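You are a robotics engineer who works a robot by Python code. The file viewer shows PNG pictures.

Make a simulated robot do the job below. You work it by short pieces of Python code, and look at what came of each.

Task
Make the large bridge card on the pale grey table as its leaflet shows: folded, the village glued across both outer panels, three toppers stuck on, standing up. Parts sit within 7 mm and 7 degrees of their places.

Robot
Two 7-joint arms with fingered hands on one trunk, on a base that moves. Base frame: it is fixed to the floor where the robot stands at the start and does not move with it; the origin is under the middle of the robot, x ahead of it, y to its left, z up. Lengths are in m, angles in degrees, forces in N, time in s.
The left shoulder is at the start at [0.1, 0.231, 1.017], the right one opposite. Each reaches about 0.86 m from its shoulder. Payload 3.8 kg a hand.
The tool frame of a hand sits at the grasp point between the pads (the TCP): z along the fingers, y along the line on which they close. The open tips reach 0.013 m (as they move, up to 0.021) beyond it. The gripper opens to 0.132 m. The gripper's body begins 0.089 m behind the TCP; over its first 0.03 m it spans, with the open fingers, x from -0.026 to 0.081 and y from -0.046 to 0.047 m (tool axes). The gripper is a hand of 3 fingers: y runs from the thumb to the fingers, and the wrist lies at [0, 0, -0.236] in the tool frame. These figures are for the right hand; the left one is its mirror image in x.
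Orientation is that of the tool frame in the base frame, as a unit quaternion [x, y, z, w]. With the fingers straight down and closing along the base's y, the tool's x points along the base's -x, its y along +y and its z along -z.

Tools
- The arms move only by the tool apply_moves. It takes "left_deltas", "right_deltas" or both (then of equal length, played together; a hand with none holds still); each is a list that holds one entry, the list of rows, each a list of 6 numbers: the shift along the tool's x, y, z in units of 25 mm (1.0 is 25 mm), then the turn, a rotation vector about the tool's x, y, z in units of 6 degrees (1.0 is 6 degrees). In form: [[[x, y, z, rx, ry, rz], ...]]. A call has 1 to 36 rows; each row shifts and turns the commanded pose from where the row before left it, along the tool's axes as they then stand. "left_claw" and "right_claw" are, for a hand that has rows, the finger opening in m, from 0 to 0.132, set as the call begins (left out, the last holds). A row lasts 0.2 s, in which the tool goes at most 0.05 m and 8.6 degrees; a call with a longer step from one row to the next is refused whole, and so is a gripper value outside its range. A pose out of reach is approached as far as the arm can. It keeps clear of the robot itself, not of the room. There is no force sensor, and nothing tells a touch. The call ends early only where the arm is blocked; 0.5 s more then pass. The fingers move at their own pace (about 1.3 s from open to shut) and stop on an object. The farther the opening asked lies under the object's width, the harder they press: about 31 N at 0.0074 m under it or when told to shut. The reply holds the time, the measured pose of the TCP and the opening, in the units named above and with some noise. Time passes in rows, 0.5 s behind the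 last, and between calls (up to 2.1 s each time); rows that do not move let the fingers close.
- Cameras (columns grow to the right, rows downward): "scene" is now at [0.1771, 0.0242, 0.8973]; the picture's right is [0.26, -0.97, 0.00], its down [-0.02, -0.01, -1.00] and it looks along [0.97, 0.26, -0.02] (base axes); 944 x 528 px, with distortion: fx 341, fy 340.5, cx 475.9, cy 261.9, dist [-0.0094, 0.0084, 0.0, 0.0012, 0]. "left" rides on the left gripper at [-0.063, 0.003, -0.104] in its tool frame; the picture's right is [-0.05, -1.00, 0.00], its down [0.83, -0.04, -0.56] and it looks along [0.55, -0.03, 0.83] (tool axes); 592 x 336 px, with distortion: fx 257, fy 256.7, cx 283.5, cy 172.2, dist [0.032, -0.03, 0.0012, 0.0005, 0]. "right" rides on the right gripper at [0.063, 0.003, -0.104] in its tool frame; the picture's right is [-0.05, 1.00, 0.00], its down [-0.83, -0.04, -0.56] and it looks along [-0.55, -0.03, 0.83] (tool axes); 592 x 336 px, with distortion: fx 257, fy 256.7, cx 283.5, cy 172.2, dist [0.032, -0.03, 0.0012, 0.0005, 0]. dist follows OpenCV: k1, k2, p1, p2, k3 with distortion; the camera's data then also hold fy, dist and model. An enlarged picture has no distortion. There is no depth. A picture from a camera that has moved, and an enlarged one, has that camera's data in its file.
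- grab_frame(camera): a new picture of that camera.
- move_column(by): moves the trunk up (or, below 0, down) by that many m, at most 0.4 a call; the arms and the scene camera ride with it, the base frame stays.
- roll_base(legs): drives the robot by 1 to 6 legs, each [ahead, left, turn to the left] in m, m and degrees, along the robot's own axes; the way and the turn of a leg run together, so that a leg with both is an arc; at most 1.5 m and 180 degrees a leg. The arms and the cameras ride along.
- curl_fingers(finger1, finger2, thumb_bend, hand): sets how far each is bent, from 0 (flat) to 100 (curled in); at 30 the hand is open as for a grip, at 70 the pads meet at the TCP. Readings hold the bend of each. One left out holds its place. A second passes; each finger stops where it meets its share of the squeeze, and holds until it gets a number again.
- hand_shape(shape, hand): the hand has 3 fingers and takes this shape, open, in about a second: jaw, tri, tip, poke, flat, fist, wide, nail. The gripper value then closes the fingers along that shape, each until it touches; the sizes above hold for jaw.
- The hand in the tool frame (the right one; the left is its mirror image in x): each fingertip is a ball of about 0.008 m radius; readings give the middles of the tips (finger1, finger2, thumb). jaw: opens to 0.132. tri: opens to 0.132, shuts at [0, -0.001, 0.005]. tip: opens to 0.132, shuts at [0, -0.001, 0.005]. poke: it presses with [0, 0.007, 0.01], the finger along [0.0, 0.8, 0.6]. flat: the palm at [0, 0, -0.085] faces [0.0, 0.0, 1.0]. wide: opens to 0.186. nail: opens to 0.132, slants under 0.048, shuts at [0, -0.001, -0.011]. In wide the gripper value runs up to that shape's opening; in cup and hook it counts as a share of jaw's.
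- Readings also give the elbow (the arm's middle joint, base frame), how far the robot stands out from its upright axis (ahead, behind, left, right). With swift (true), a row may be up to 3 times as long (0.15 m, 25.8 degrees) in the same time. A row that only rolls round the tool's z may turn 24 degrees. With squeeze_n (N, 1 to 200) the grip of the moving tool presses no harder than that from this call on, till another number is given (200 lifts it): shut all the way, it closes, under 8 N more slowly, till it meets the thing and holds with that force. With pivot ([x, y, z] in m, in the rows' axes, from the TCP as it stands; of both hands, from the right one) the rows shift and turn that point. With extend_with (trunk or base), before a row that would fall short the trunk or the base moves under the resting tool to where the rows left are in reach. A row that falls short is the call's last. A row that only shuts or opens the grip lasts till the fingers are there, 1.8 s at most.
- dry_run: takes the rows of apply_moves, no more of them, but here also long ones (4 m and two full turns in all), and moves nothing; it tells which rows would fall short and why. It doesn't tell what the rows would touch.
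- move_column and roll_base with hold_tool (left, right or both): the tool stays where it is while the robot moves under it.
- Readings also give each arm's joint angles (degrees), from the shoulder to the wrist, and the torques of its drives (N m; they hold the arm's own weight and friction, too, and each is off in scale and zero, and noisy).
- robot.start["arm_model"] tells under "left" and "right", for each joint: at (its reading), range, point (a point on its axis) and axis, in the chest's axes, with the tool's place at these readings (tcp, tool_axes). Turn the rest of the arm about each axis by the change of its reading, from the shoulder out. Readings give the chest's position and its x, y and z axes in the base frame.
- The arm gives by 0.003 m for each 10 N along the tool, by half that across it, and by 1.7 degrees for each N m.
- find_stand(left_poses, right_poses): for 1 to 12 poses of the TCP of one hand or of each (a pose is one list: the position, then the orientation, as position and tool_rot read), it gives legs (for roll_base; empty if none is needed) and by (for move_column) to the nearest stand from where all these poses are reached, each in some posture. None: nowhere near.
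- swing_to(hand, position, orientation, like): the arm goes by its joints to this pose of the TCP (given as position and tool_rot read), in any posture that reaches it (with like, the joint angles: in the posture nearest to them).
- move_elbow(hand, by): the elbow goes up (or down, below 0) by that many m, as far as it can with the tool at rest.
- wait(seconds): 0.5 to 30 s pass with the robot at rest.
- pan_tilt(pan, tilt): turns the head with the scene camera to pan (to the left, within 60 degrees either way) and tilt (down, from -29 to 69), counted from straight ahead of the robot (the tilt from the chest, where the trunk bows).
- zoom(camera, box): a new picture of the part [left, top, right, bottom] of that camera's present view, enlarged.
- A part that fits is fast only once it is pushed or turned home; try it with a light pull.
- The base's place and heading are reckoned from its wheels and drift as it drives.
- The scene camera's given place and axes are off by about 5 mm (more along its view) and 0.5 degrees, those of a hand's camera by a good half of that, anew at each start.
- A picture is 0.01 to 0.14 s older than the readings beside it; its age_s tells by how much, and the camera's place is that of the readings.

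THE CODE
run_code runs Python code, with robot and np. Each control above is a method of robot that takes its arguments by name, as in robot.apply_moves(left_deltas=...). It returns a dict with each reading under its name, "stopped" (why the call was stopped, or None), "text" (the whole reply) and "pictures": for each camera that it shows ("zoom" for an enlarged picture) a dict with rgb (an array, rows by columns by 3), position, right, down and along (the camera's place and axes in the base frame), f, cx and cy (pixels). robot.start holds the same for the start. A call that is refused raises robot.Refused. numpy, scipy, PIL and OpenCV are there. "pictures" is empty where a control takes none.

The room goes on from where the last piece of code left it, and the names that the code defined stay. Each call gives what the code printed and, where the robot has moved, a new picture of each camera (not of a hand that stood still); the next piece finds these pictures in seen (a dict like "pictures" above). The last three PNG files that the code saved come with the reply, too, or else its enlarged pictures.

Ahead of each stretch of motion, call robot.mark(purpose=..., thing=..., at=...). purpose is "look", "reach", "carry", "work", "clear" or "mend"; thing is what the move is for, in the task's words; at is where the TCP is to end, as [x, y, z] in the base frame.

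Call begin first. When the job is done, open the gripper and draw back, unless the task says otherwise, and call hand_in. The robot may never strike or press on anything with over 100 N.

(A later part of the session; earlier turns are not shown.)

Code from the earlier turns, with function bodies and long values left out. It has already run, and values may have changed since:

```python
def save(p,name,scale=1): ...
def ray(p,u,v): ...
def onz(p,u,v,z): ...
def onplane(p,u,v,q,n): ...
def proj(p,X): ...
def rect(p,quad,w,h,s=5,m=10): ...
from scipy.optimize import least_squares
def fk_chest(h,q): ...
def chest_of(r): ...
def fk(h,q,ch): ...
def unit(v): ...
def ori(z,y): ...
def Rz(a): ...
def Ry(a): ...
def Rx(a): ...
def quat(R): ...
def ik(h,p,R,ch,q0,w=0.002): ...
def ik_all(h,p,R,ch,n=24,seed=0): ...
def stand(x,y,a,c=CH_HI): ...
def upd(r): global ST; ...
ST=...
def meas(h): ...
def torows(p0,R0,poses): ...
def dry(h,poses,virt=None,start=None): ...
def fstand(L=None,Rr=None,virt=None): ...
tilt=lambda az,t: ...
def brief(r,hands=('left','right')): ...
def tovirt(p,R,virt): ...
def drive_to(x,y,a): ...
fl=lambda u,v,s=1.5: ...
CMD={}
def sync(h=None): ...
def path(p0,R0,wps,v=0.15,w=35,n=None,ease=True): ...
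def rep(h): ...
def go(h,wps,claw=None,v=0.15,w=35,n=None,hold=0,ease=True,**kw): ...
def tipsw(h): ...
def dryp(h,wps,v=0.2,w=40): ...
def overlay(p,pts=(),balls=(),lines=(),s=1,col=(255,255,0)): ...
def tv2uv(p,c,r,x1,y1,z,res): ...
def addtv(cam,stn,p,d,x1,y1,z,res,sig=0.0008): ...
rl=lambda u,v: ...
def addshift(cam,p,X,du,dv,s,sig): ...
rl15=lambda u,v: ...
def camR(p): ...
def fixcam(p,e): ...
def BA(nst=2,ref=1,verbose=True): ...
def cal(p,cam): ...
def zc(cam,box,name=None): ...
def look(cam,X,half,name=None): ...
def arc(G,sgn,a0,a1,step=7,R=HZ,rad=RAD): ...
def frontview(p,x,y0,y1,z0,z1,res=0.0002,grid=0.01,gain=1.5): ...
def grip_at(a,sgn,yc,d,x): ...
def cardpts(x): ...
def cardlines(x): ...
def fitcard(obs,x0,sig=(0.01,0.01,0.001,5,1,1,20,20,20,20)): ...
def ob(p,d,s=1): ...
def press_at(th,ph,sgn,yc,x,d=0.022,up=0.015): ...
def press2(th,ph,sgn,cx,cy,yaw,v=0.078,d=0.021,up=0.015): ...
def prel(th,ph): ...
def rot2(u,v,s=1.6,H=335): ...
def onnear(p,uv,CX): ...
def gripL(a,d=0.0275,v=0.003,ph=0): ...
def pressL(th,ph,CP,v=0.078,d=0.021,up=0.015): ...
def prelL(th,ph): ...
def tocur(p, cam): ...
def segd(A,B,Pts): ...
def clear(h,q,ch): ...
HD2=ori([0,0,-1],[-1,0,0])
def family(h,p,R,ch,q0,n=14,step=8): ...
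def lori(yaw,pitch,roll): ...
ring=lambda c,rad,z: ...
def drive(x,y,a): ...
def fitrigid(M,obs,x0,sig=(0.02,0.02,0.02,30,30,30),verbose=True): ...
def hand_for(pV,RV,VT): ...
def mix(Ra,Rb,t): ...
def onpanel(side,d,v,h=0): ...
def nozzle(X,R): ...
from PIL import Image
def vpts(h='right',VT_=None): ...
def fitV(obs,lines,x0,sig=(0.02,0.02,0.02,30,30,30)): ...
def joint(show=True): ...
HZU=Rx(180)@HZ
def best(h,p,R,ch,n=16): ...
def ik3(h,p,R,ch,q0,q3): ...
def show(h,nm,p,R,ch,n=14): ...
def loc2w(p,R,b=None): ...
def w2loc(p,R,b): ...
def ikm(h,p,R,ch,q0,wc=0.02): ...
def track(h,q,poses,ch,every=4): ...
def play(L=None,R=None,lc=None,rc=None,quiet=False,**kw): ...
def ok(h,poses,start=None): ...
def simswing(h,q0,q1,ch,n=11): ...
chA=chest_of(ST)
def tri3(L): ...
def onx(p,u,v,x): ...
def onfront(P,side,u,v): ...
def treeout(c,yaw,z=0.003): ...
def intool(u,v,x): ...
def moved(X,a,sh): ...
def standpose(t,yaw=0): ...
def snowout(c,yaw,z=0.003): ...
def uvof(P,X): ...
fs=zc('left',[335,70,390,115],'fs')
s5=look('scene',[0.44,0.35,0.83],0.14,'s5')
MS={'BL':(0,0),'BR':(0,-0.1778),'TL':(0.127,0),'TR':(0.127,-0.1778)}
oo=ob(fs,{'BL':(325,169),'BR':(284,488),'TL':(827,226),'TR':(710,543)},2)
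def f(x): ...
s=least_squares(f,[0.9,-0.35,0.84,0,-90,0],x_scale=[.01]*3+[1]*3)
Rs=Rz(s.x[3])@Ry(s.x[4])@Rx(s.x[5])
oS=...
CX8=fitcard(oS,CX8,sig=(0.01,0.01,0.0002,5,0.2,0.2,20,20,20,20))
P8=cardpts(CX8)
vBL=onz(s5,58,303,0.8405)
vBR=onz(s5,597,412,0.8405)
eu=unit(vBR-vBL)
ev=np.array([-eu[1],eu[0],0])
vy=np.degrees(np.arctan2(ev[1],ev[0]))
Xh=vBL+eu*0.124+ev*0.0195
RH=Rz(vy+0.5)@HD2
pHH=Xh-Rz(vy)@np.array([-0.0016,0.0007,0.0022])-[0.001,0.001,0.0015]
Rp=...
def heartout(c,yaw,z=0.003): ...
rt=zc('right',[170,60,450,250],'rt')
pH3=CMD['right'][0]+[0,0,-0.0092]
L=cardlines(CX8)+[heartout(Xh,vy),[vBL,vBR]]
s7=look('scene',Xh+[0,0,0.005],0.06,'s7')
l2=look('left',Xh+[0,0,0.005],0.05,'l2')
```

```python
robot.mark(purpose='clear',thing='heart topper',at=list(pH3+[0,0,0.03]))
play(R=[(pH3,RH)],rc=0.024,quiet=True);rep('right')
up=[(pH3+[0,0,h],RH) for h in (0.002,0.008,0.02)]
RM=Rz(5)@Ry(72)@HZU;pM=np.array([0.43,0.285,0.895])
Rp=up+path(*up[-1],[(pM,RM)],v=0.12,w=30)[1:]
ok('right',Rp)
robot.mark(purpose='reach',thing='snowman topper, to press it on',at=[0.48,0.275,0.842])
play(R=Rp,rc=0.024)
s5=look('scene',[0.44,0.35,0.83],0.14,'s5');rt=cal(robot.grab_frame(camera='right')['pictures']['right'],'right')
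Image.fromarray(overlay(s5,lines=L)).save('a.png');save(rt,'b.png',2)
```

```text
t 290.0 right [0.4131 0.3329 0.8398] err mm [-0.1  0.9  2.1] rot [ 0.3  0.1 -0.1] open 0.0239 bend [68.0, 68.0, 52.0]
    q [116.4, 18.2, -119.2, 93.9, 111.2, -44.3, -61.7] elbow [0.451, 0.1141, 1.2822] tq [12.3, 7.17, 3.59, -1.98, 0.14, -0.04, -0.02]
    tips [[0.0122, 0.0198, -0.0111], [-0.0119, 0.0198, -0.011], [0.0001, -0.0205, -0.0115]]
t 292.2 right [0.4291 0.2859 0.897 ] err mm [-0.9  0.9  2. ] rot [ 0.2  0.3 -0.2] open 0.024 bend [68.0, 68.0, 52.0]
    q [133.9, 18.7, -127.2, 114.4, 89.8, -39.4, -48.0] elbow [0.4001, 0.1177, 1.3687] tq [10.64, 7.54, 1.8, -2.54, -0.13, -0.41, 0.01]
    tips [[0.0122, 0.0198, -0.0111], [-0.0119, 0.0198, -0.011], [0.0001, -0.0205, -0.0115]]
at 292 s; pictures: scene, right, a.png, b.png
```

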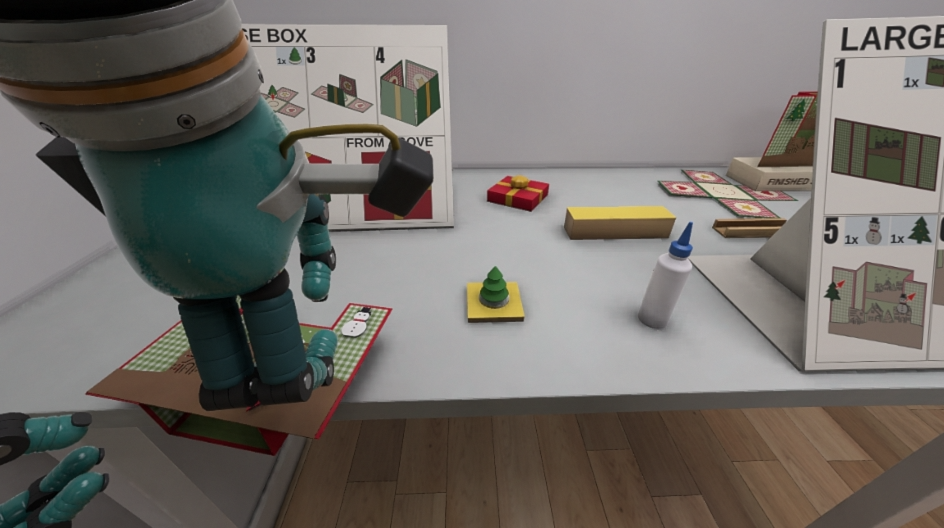

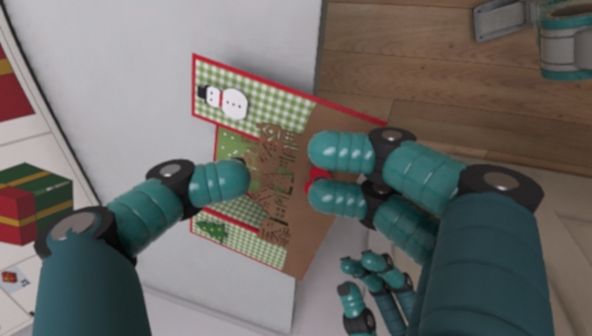

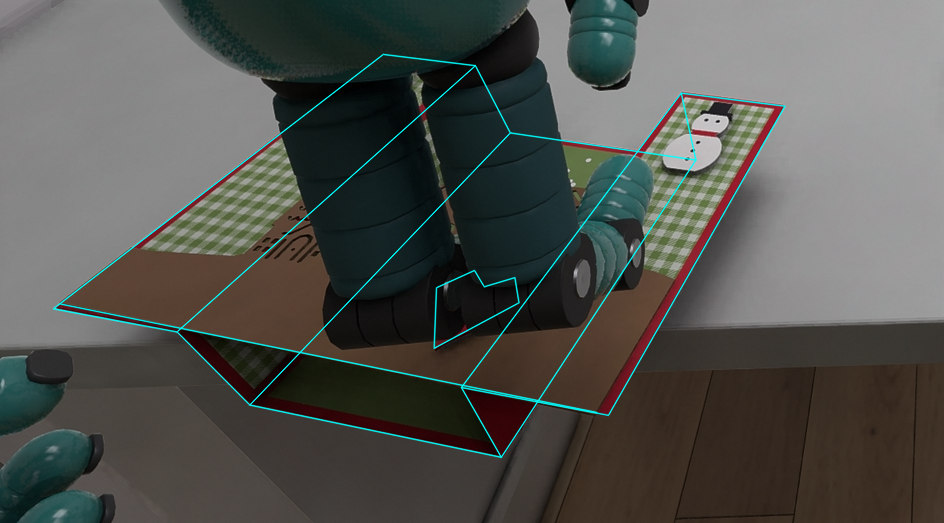

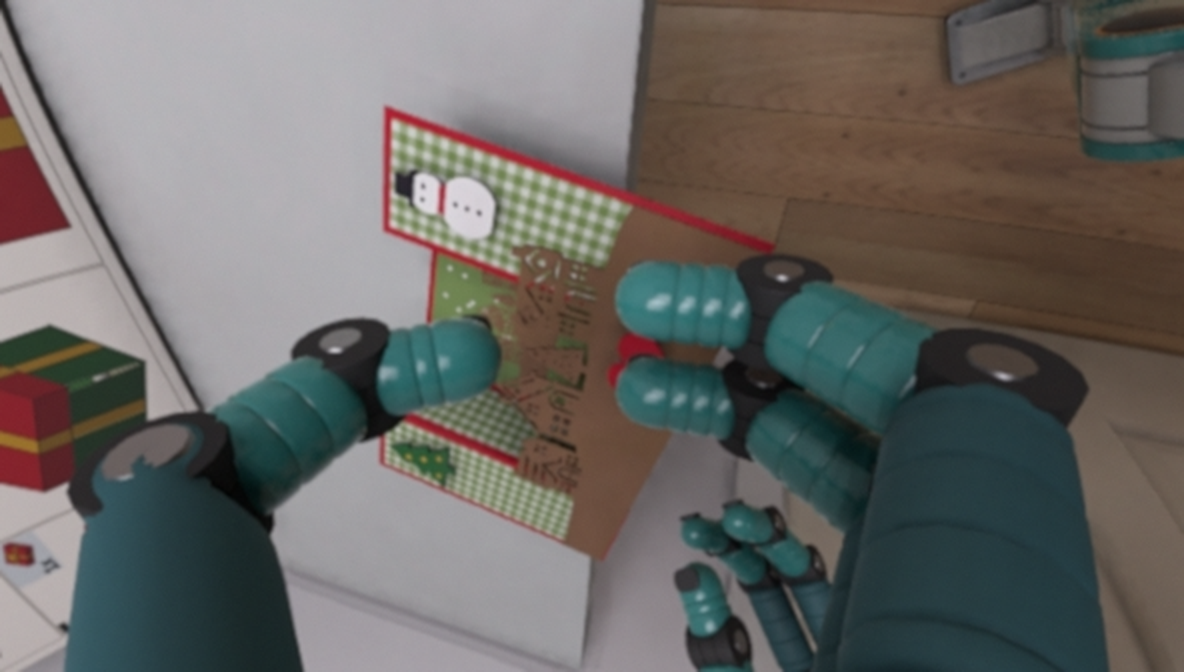

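```python
def fromuv(P,u,v,z):
    ev=unit(P['f0']-P['n0']+P['f5']-P['n5']);eu=unit(P['n5']-P['n0']);X=P['n0']+eu*u+ev*v;X[2]=z;return X
RSP=Rz(67)@Ry(15)@HZU
Xsp=fromuv(P8,0.1605,0.097,0.8428);dirS=Rz(67)@np.array([1,0,0])
pSP=Xsp-dirS*0.0066;pSP[2]=0.8415;print(Xsp,pSP)
pE=pSP-dirS*0.04+[0,0,0.003]
wp=[(np.array([0.48,0.25,0.90]),Rz(45)@Ry(55)@HZU),(pE+[0.004,-0.002,0.025],Rz(64)@Ry(24)@HZU),(pE,RSP)]
Rp=path(*CMD['right'],wp,v=0.12,w=35);print(len(Rp))
print(dry('right',Rp+[(pSP,RSP)],start=CMD['right']))
q=np.array(ST['right_joint angles'])
for i,(p,R) in enumerate(Rp+[(pSP,RSP)]):
    q,e=ikm('right',p,R,chA,q)
    if i%2==0 or i>=len(Rp)-1: print(p.round(3),q.round(0),fk('right',q,chA)[2][3].round(2),'clr %.3f'%clear('right',q,chA))
```

```text
[0.4812 0.2836 0.8428] [0.4786 0.2775 0.8415]
15
every row is in reach
right fingertips at the last pose, as now bent (base frame): [[0.484, 0.259, 0.826], [0.462, 0.268, 0.826], [0.477, 0.272, 0.866]]
[0.435 0.282 0.896] [ 134.   19. -128.  116.   86.  -39.  -47.] [0.4  0.12 1.37] clr 0.333
[0.455 0.271 0.898] [ 131.   25. -129.  121.   68.  -41.  -46.] [0.42 0.09 1.37] clr 0.315
[0.472 0.259 0.9  ] [ 127.   33. -129.  127.   49.  -45.  -49.] [0.45 0.05 1.35] clr 0.282
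[0.48  0.251 0.9  ] [ 121.   40. -129.  131.   33.  -47.  -56.] [0.48 0.   1.33] clr 0.240
[0.478 0.245 0.896] [ 111.   47. -128.  136.    9.  -55.  -56.] [ 0.5  -0.05  1.29] clr 0.178
[0.472 0.24  0.884] [  98.   53. -128.  136.  -17.  -60.  -57.] [ 0.51 -0.09  1.23] clr 0.113
[0.466 0.239 0.866] [  85.   55. -128.  130.  -43.  -60.  -54.] [ 0.5  -0.12  1.17] clr 0.069
[0.463 0.241 0.844] [  77.   52. -127.  122.  -57.  -62.  -48.] [ 0.49 -0.13  1.13] clr 0.049
[0.479 0.278 0.842] [  79.   48. -124.  117.  -53.  -60.  -47.] [ 0.5  -0.1   1.12] clr 0.044
at 292 s; pictures: scene
```

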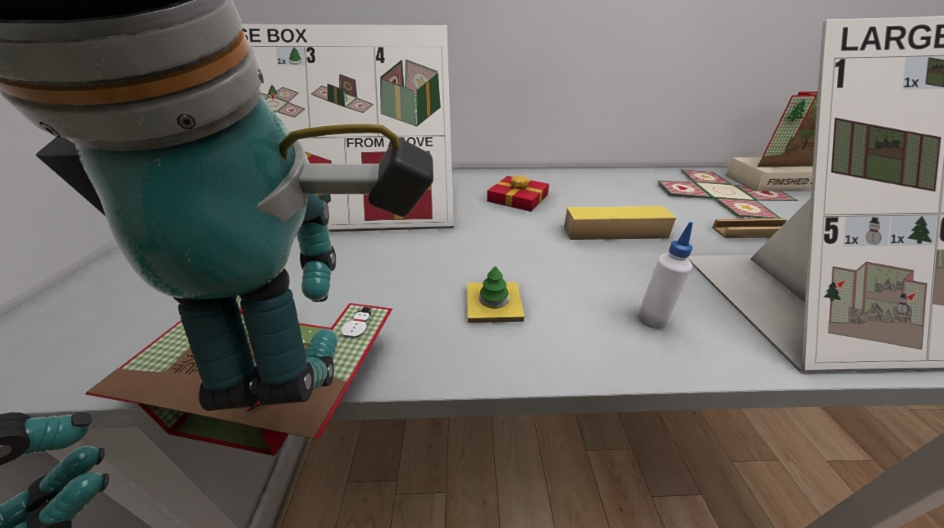

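```python
robot.mark(purpose='reach',thing='snowman topper, to press it on',at=list(pSP))
r=upd(robot.hand_shape(shape='jaw',hand='right'));print(r['stopped'])
Rp=[CMD['right']]+path(*CMD['right'],wp,v=0.12,w=33)
play(R=Rp,rc=0.02,squeeze_n=200)
print('leaflet',clear('right',np.array(ST['right_joint angles']),chest_of(ST)))
s5=look('scene',[0.44,0.32,0.83],0.13,'s5');r3=zc('right',[200,60,400,250],'r3');s7=look('scene',[0.465,0.255,0.835],0.055,'s7')
Image.fromarray(overlay(s5,lines=L)).save('a.png');Image.fromarray(overlay(r3,lines=L,balls=tipsw('right'),s=2)).save('b.png');Image.fromarray(overlay(s7,lines=L,balls=tipsw('right'))).save('c.png')
print(tipsw('right'))
```

```text
None
t 299.1 right [0.4648 0.2422 0.8457] err mm [1.8 1.5 1.2] rot [ 0.3  0.2 -0.1] open 0.0201 bend [64.0, 64.0, 64.0]
    q [76.0, 53.5, -124.9, 122.1, -57.6, -60.5, -48.6] elbow [0.4933, -0.1357, 1.1228] tq [9.12, 5.51, 3.11, 1.55, -0.75, -0.91, 0.01]
    tips [[0.0113, 0.0177, 0.0053], [-0.012, 0.0176, 0.0049], [-0.0004, -0.0193, 0.0039]]
leaflet 0.050778201566897926
[[0.4753 0.2384 0.8272]
 [0.4538 0.2472 0.8275]
 [0.4679 0.2503 0.8634]]
at 299 s; pictures: scene, right, a.png, b.png, c.png
```

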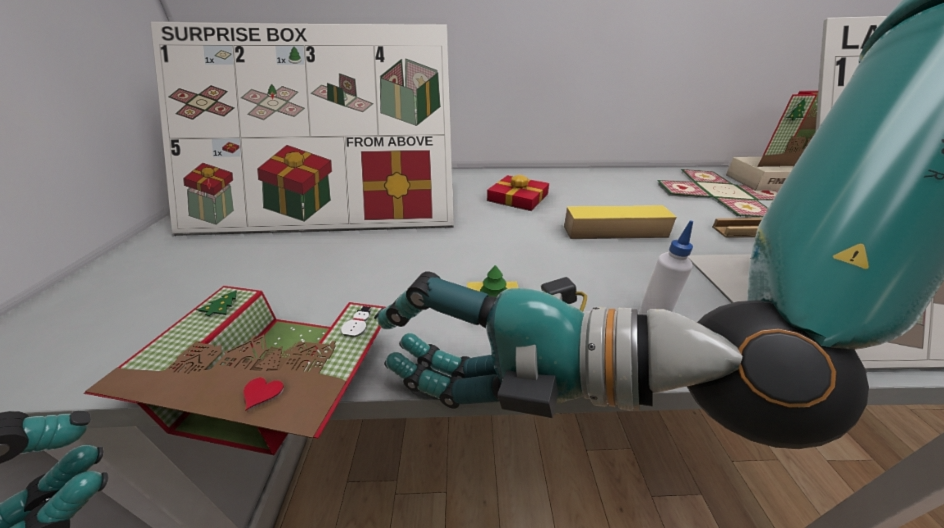

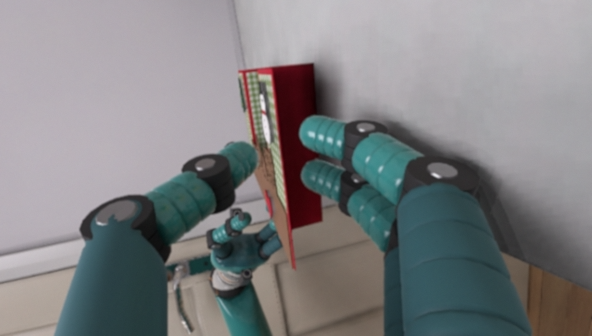

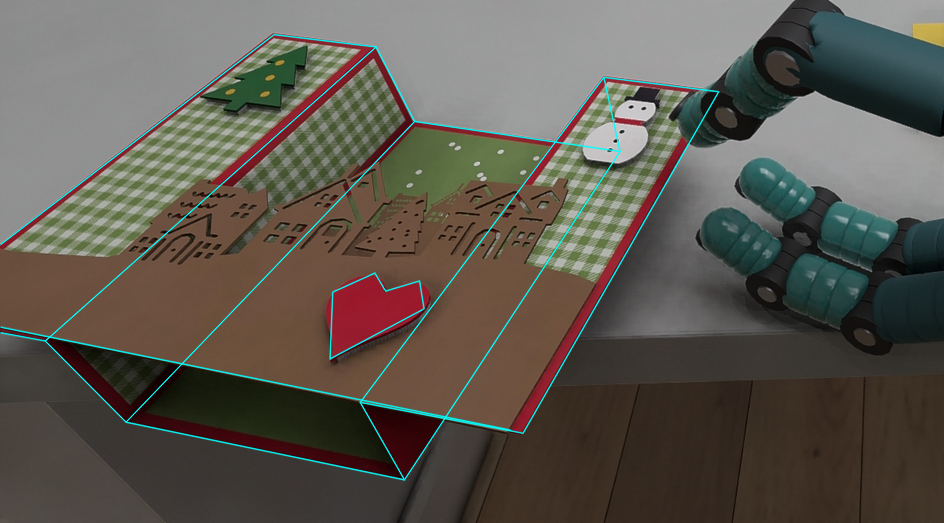

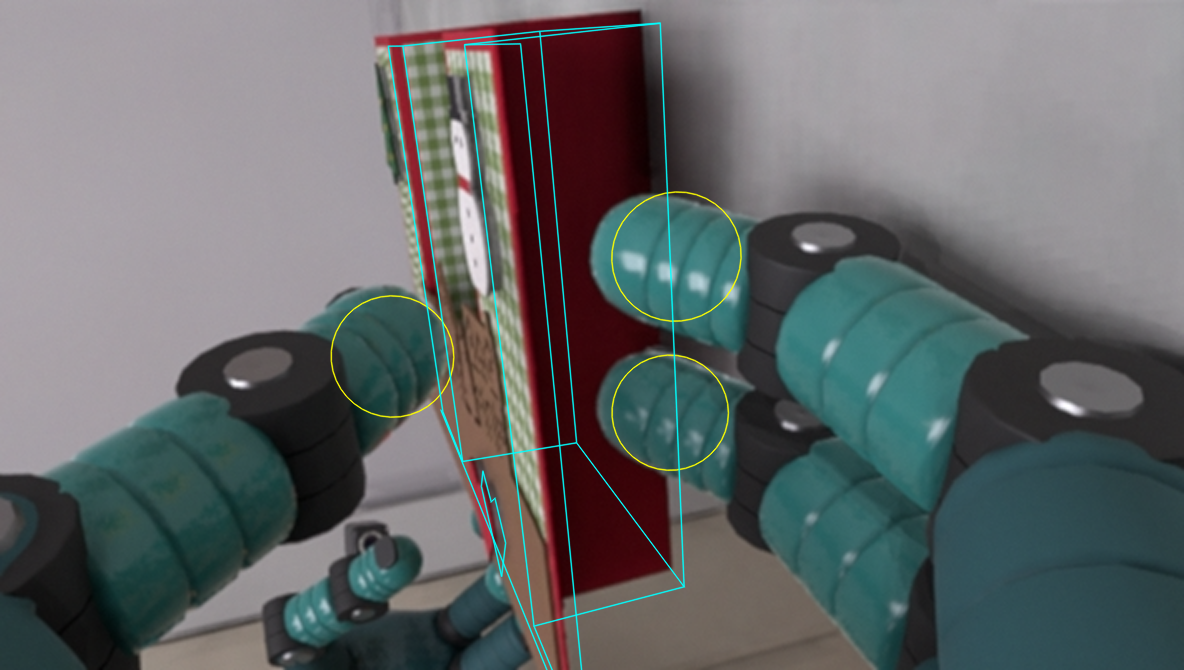

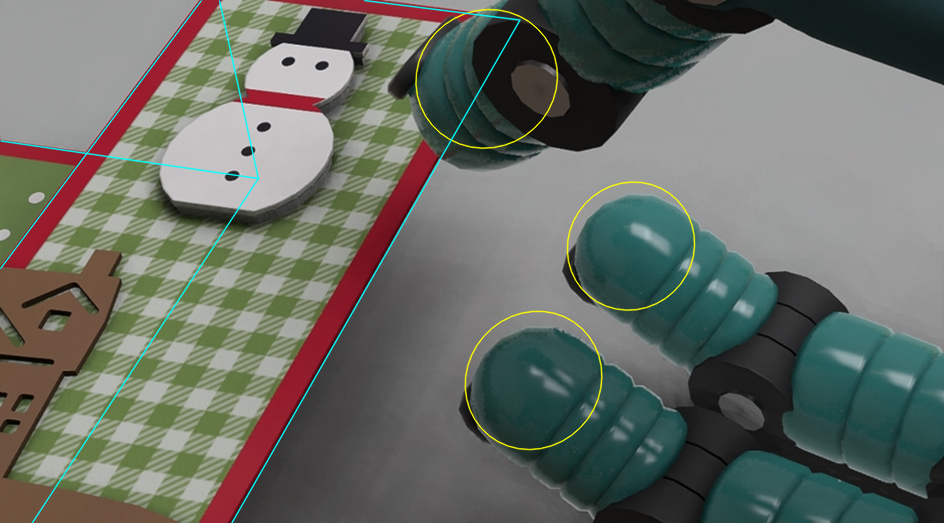

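```python
RLH=Rz(-62)@Ry(15)@HZU;dirL=Rz(-62)@np.array([1,0,0])
Xlh=fromuv(P8,0.1198,0.024,0.8436);pLH=Xlh-dirL*0.0066;pLH[2]=0.8437;print(Xlh,pLH)
pLE=fromuv(P8,0.097,-0.024,0.8465);print(pLE)
Lp=ok('left',path(*CMD['left'],[(pLE,RLH)],v=0.07,w=20))
pSP[2]=0.8425
Rp=ok('right',path(*CMD['right'],[(pSP-dirS*0.01+[0,0,0.002],RSP),(pSP+[0,0,0.0005],RSP)],v=0.05))
robot.mark(purpose='reach',thing='snowman topper, to press it on',at=list(pSP))
play(L=Lp,R=Rp,lc=0.02,rc=0.02)
s7=look('scene',Xsp,0.055,'s7');r3=zc('right',[200,60,400,250],'r3');s8=look('scene',[0.40,0.35,0.835],0.06,'s8')
Image.fromarray(overlay(s7,lines=L,balls=tipsw('right'))).save('a.png');save(r3,'b.png',2);Image.fromarray(overlay(s8,lines=L,balls=tipsw('left'))).save('c.png')
print(tipsw('right'),tipsw('left'))
```

```text
[0.4182 0.3385 0.8436] [0.4151 0.3443 0.8437]
[0.3759 0.3707 0.8465]
t 300.9 left [0.3771 0.3705 0.8461] err mm [ 1.2 -0.2 -0.4] rot [ 0.2 -0.  -0.1] open 0.0195 bend [64.0, 64.0, 64.0]
    q [9.8, 26.0, -7.5, 102.5, 96.9, -72.7, 104.9] elbow [-0.0248, 0.5218, 0.8849] tq [7.04, 3.67, 2.35, 5.34, 0.76, 0.3, 0.12]
    tips [[-0.0116, 0.018, 0.0052], [0.0121, 0.0188, 0.0059], [-0.0006, -0.0186, 0.0038]]
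t 300.9 right [0.4788 0.28   0.8444] err mm [0.2 2.5 1.4] rot [ 0.2  0.4 -0.1] open 0.0201 bend [64.0, 64.0, 64.0]
    q [77.2, 49.0, -121.4, 117.5, -52.5, -58.1, -48.6] elbow [0.4971, -0.111, 1.121] tq [10.72, 5.17, 3.43, 1.18, -0.53, -0.76, -0.07]
    tips [[0.0113, 0.0177, 0.0053], [-0.012, 0.0176, 0.0049], [-0.0004, -0.0193, 0.0039]]
[[0.4893 0.2761 0.8258]
 [0.4677 0.2849 0.8262]
 [0.482  0.2882 0.862 ]] [[0.3875 0.3757 0.8274]
 [0.3668 0.3642 0.8264]
 [0.3816 0.3632 0.8631]]
at 301 s; pictures: scene, right, left, a.png, b.png, c.png
```

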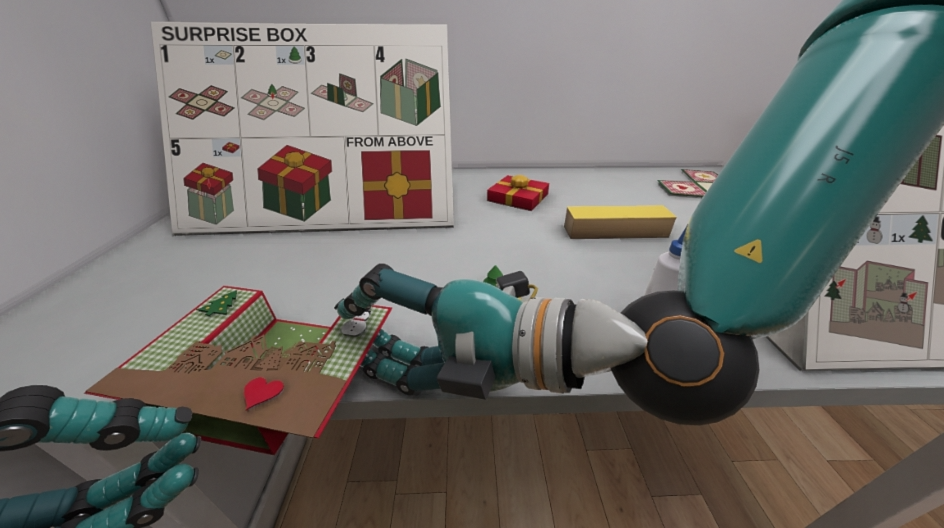

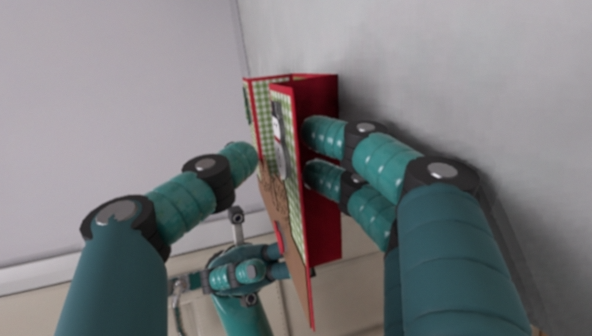

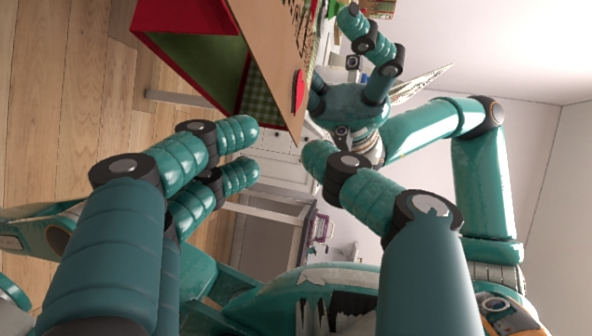

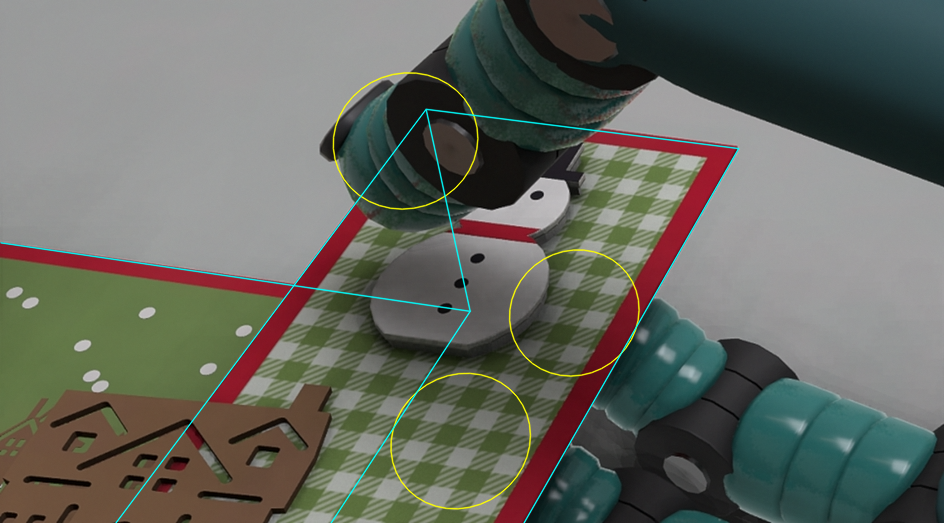

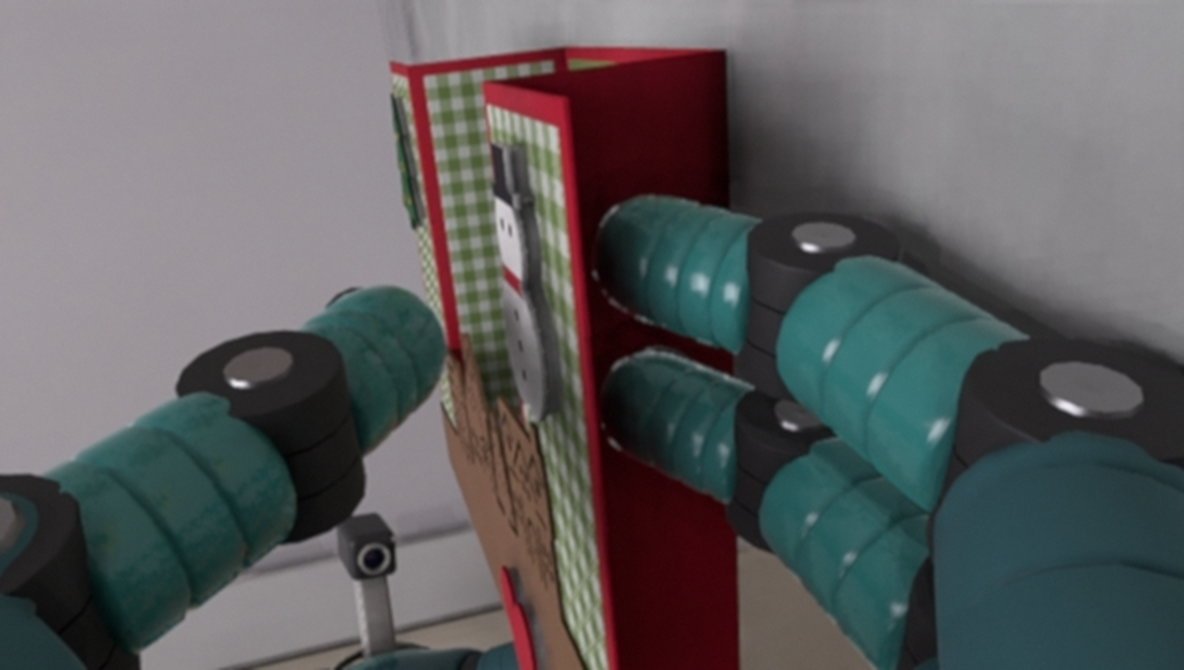

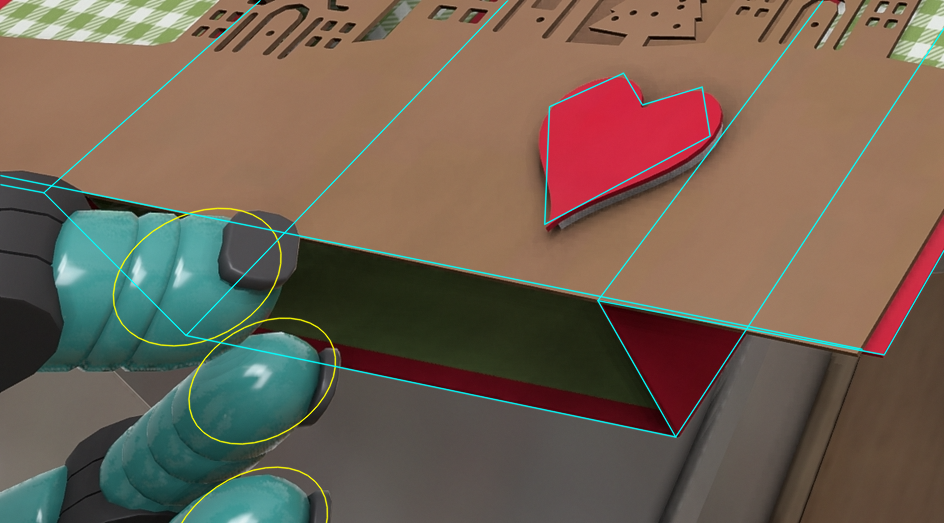

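```python
pSQ=CMD['right'][0]-dirS*0.001+[0,0,-0.001]
robot.mark(purpose='work',thing='press the snowman topper on',at=list(pSQ))
play(R=[(pSQ,RSP)]*12,rc=0,squeeze_n=5)
s5=look('scene',[0.44,0.35,0.83],0.14,'s5');r3=zc('right',[200,60,400,250],'r3');l2=zc('left',[200,20,380,220],'l2')
Image.fromarray(overlay(s5,lines=L)).save('a.png');save(r3,'b.png',2);Image.fromarray(overlay(l2,lines=L,balls=tipsw('left'),s=2)).save('c.png')
```

```text
t 303.3 right [0.4787 0.2769 0.8433] err mm [0.5 0.3 1.3] rot [ 0.2  0.4 -0.1] open 0.0 bend [69.0, 69.0, 70.0]
    q [77.0, 49.0, -121.5, 117.4, -52.8, -58.2, -48.5] elbow [0.4965, -0.1098, 1.1188] tq [10.03, 5.57, 3.06, 1.13, -0.65, -0.8, -0.01]
    tips [[0.012, 0.009, 0.0042], [-0.0125, 0.0095, 0.006], [-0.0002, -0.0087, 0.0038]]
at 303 s; pictures: scene, right, a.png, b.png, c.png
```

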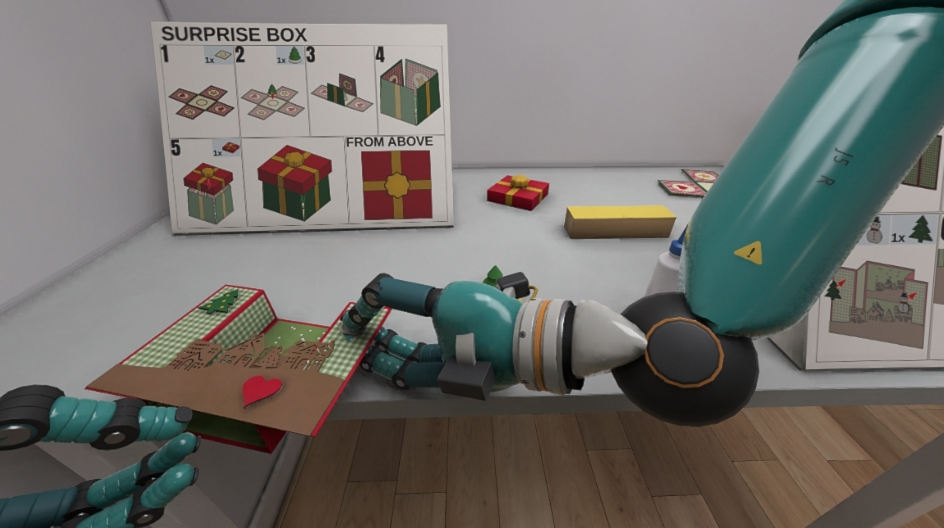

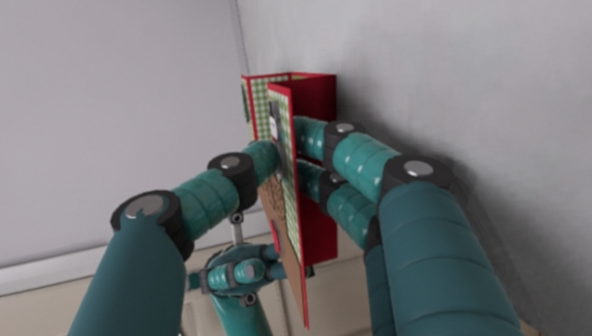

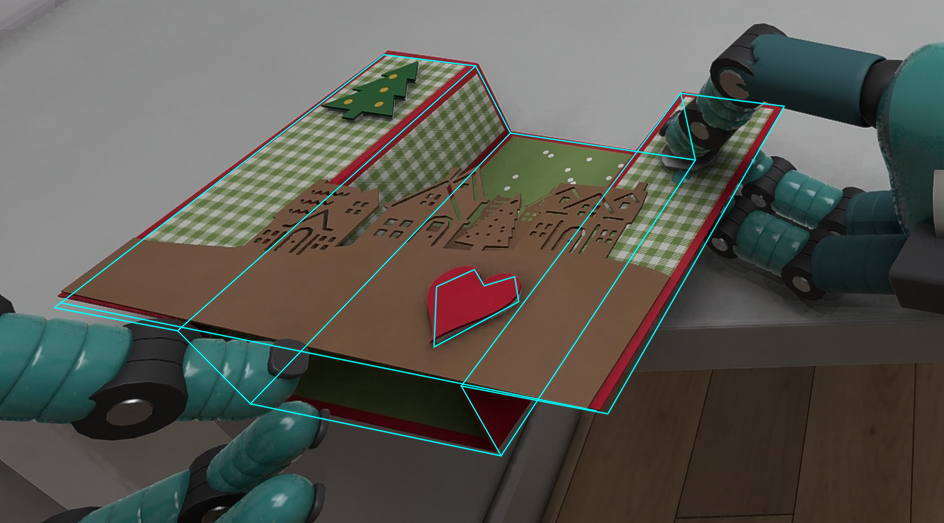

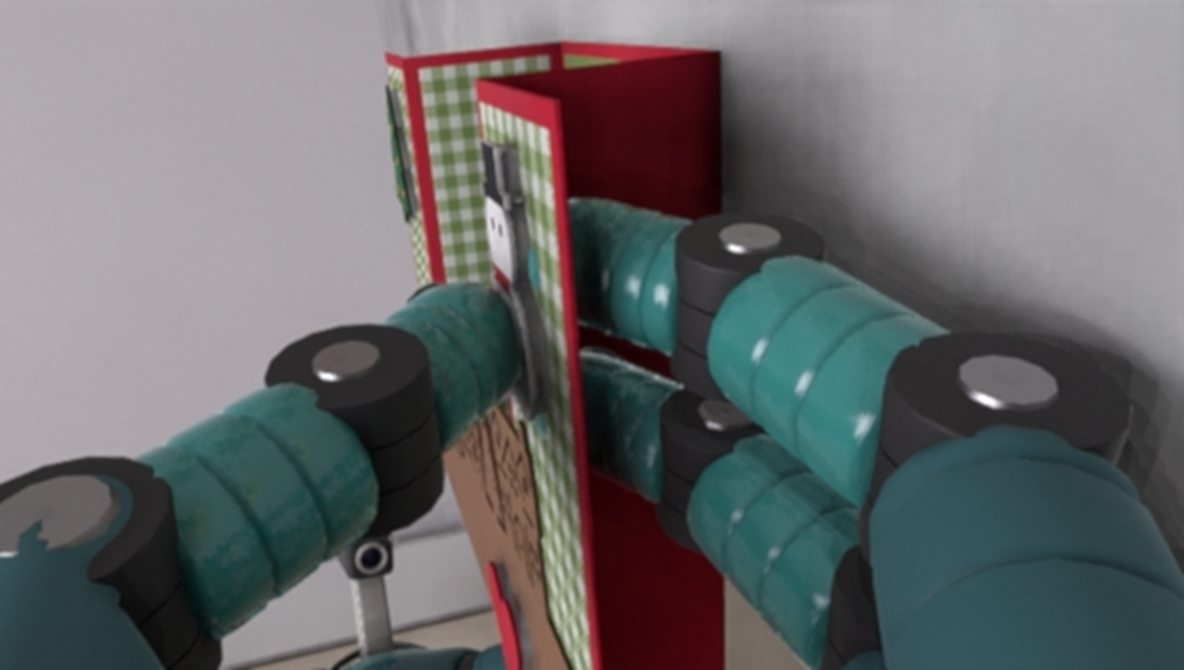

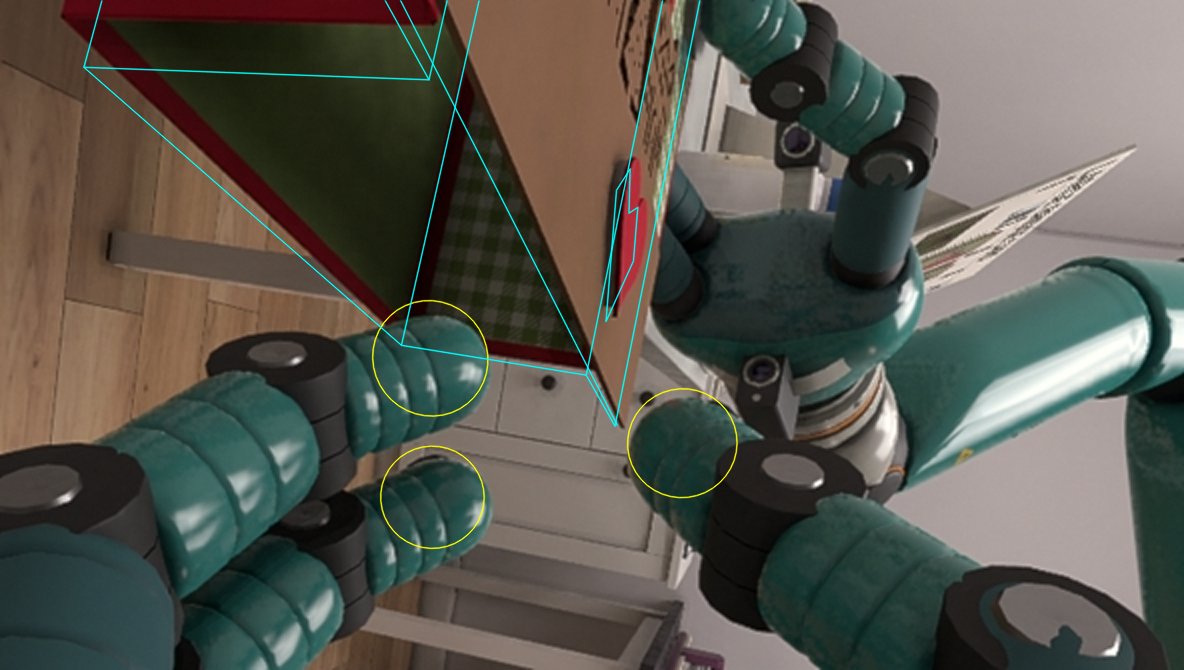

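```python
pLH2=pLH+[0.0,0.001,0];pLH2[2]=0.8445
Lp=ok('left',path(*CMD['left'],[(pLH2+[-0.012,0.010,0.002],RLH),(pLH2,RLH)],v=0.05))
robot.mark(purpose='reach',thing='heart topper, to press it on',at=list(pLH2))
play(L=Lp,lc=0.02)
s8=look('scene',[0.415,0.335,0.835],0.06,'s8');l2=zc('left',[200,40,380,240],'l2')
Image.fromarray(overlay(s8,lines=L,balls=tipsw('left'))).save('a.png');save(l2,'b.png',2)
print(tipsw('left'),[uvof(P8,t) for t in tipsw('left')])
```

```text
t 305.1 left [0.4153 0.3453 0.8441] err mm [ 0.2 -0.  -0.4] rot [ 0.1 -0.  -0.1] open 0.0195 bend [64.0, 64.0, 64.0]
    q [15.1, 22.5, -11.2, 98.3, 93.4, -70.0, 106.4] elbow [0.0133, 0.5121, 0.8852] tq [8.36, 3.35, 2.45, 5.64, 0.76, 0.28, 0.1]
    tips [[-0.0116, 0.018, 0.0052], [0.0121, 0.0188, 0.0059], [-0.0006, -0.0186, 0.0038]]
[[0.4257 0.3504 0.8254]
 [0.405  0.3389 0.8244]
 [0.4198 0.3381 0.8611]] [array([106.6,  29. ]), array([122.1,  11.1]), array([119.8,  25.5])]
at 305 s; pictures: scene, left, a.png, b.png
```

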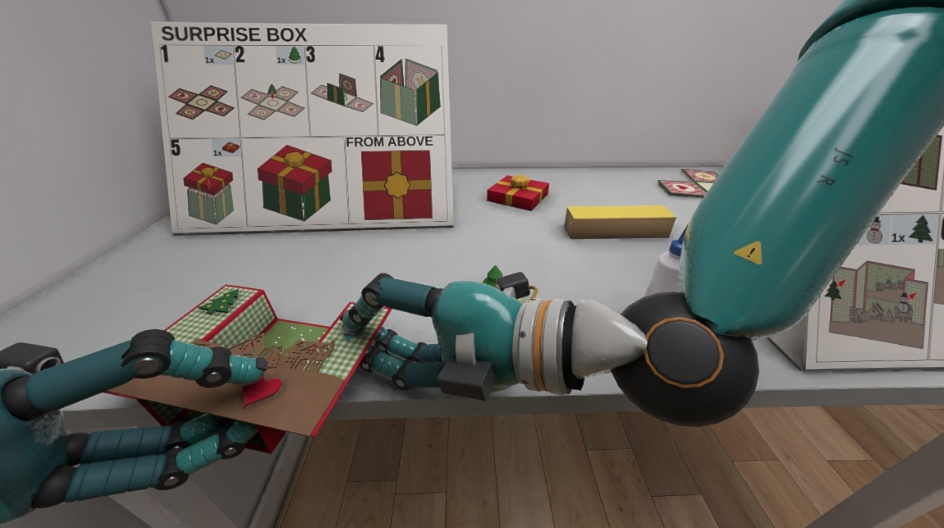

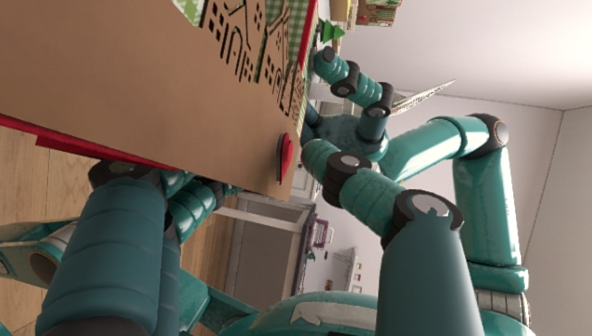

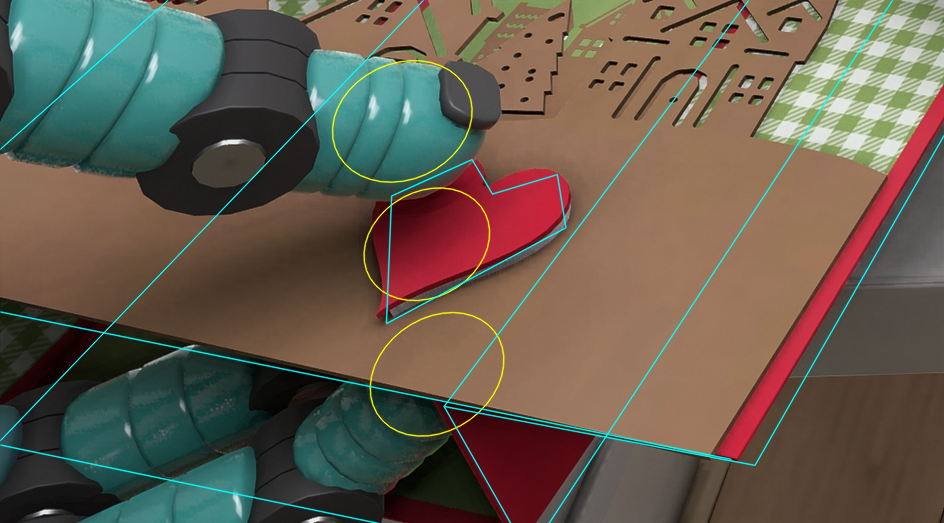

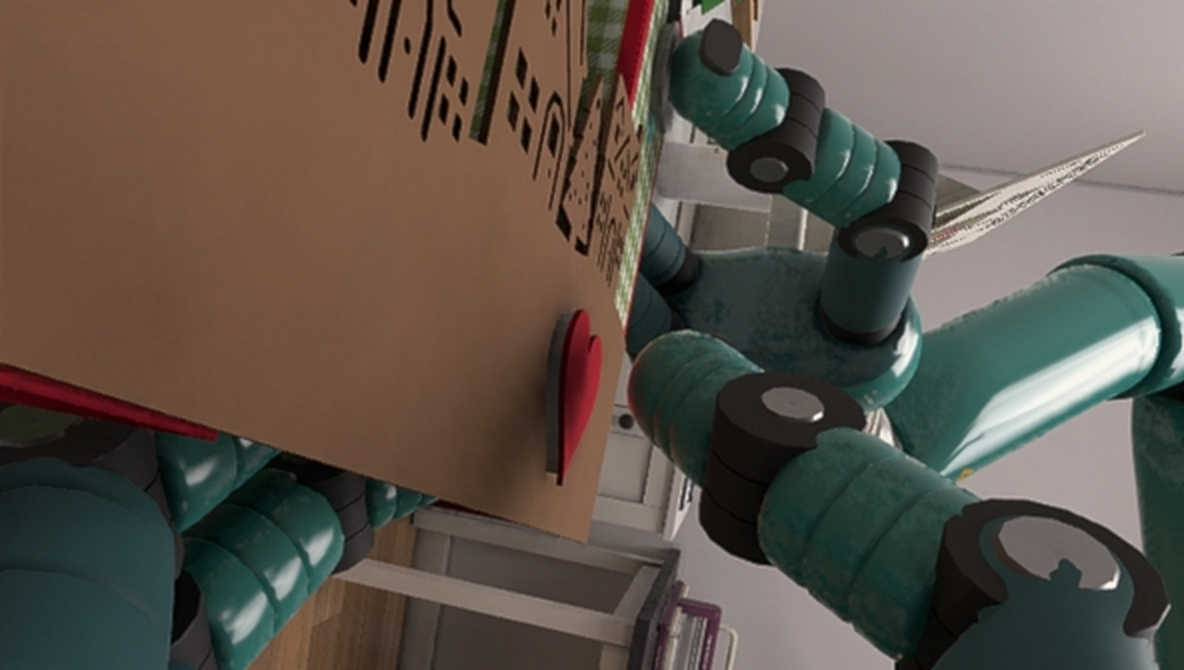

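```python
pLH3=pLH2+[0,0,-0.0005]
robot.mark(purpose='work',thing='press the heart topper on',at=list(pLH3))
play(L=[(pLH3,RLH)]*15,lc=0,squeeze_n=5)
s5=look('scene',[0.44,0.35,0.83],0.14,'s5');l2=zc('left',[200,40,380,240],'l2')
Image.fromarray(overlay(s5,lines=L)).save('a.png');save(l2,'b.png',2)
```

```text
t 309.1 left [0.4161 0.3438 0.8432] err mm [ 1.  -1.5 -0.8] rot [ 0.2 -0.  -0.1] open 0.0 bend [70.0, 70.0, 70.0]
    q [15.1, 22.5, -11.2, 98.1, 93.5, -70.0, 106.2] elbow [0.0133, 0.5121, 0.8852] tq [8.03, 2.86, 1.99, 5.24, 0.71, 0.28, 0.09]
    tips [[-0.0122, 0.0092, 0.005], [0.0115, 0.0078, 0.0066], [-0.0004, -0.0094, 0.0044]]
at 309 s; pictures: scene, left, a.png, b.png
```

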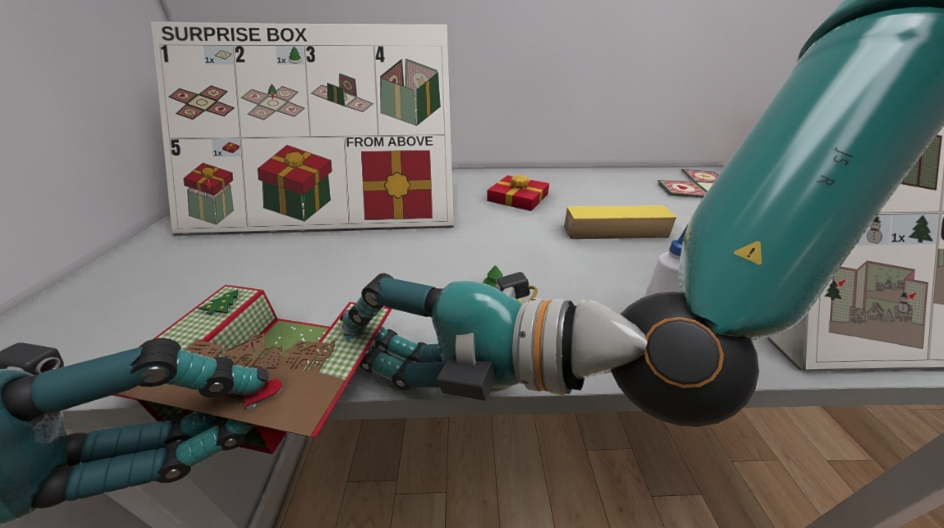

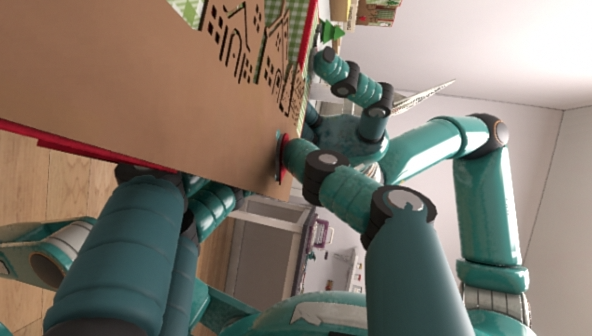

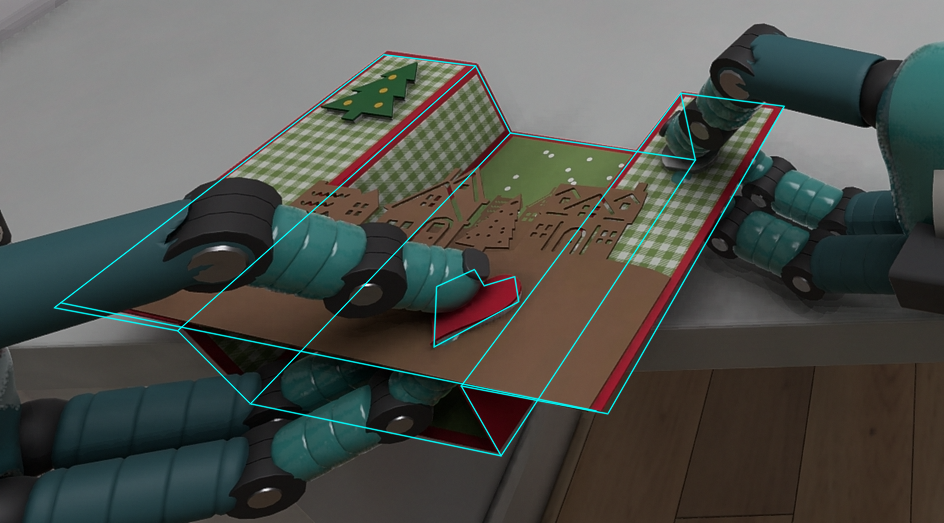

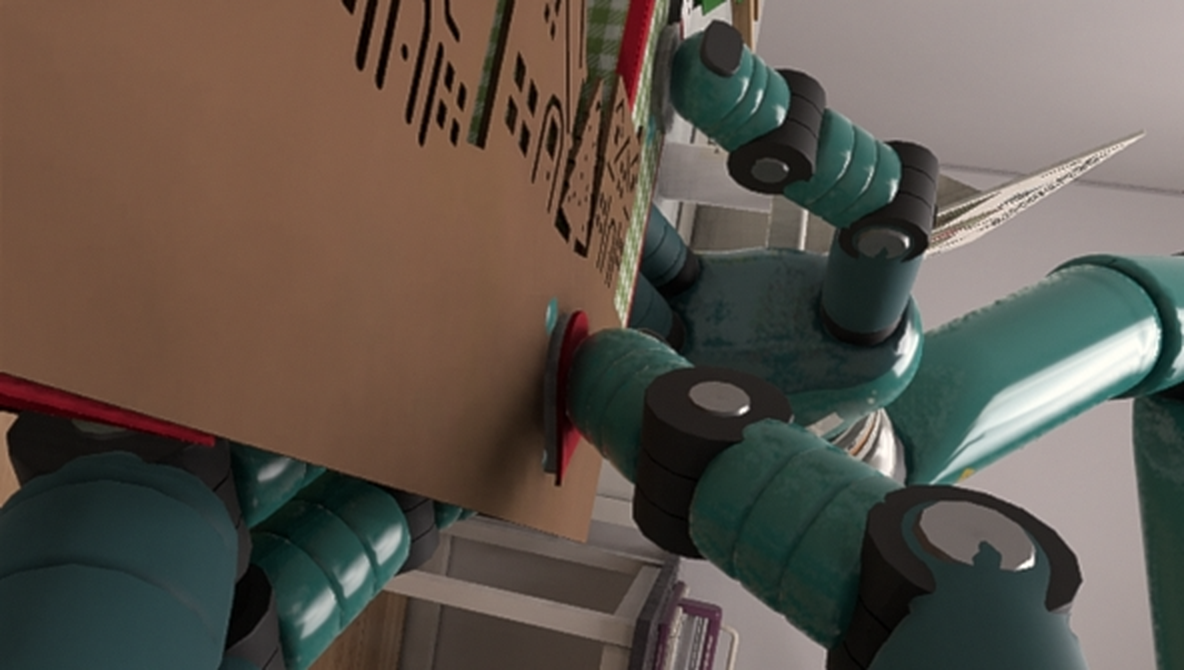

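```python
robot.mark(purpose='clear',thing='heart topper',at=[0.345,0.40,0.85])
play(L=[(pLH3,RLH)],lc=0.02,squeeze_n=200,quiet=True)
Lp=ok('left',path(*CMD['left'],[(pLH3+[-0.014,0.010,0.002],RLH),(pLE+[-0.003,0,0],RLH),(np.array([0.335,0.40,0.85]),Rz(-45)@Ry(13)@HZU)],v=0.08,w=22))
play(L=Lp,lc=0.02)
s5=look('scene',[0.44,0.35,0.83],0.14,'s5');save(s5,'a.png')
```

```text
t 312.5 left [0.3365 0.4013 0.8496] err mm [ 1.5  1.3 -0.4] rot [ 0.1 -0.3 -0.1] open 0.0185 bend [64.0, 64.0, 65.0]
    q [-6.9, 24.3, -0.8, 115.3, 94.3, -61.5, 106.7] elbow [-0.1148, 0.4861, 0.8851] tq [2.87, 3.19, 1.81, 5.14, 0.82, 0.19, 0.01]
    tips [[-0.0118, 0.0179, 0.0047], [0.0124, 0.0185, 0.0047], [0.0003, -0.0183, 0.005]]
at 313 s; pictures: scene, left, a.png
```

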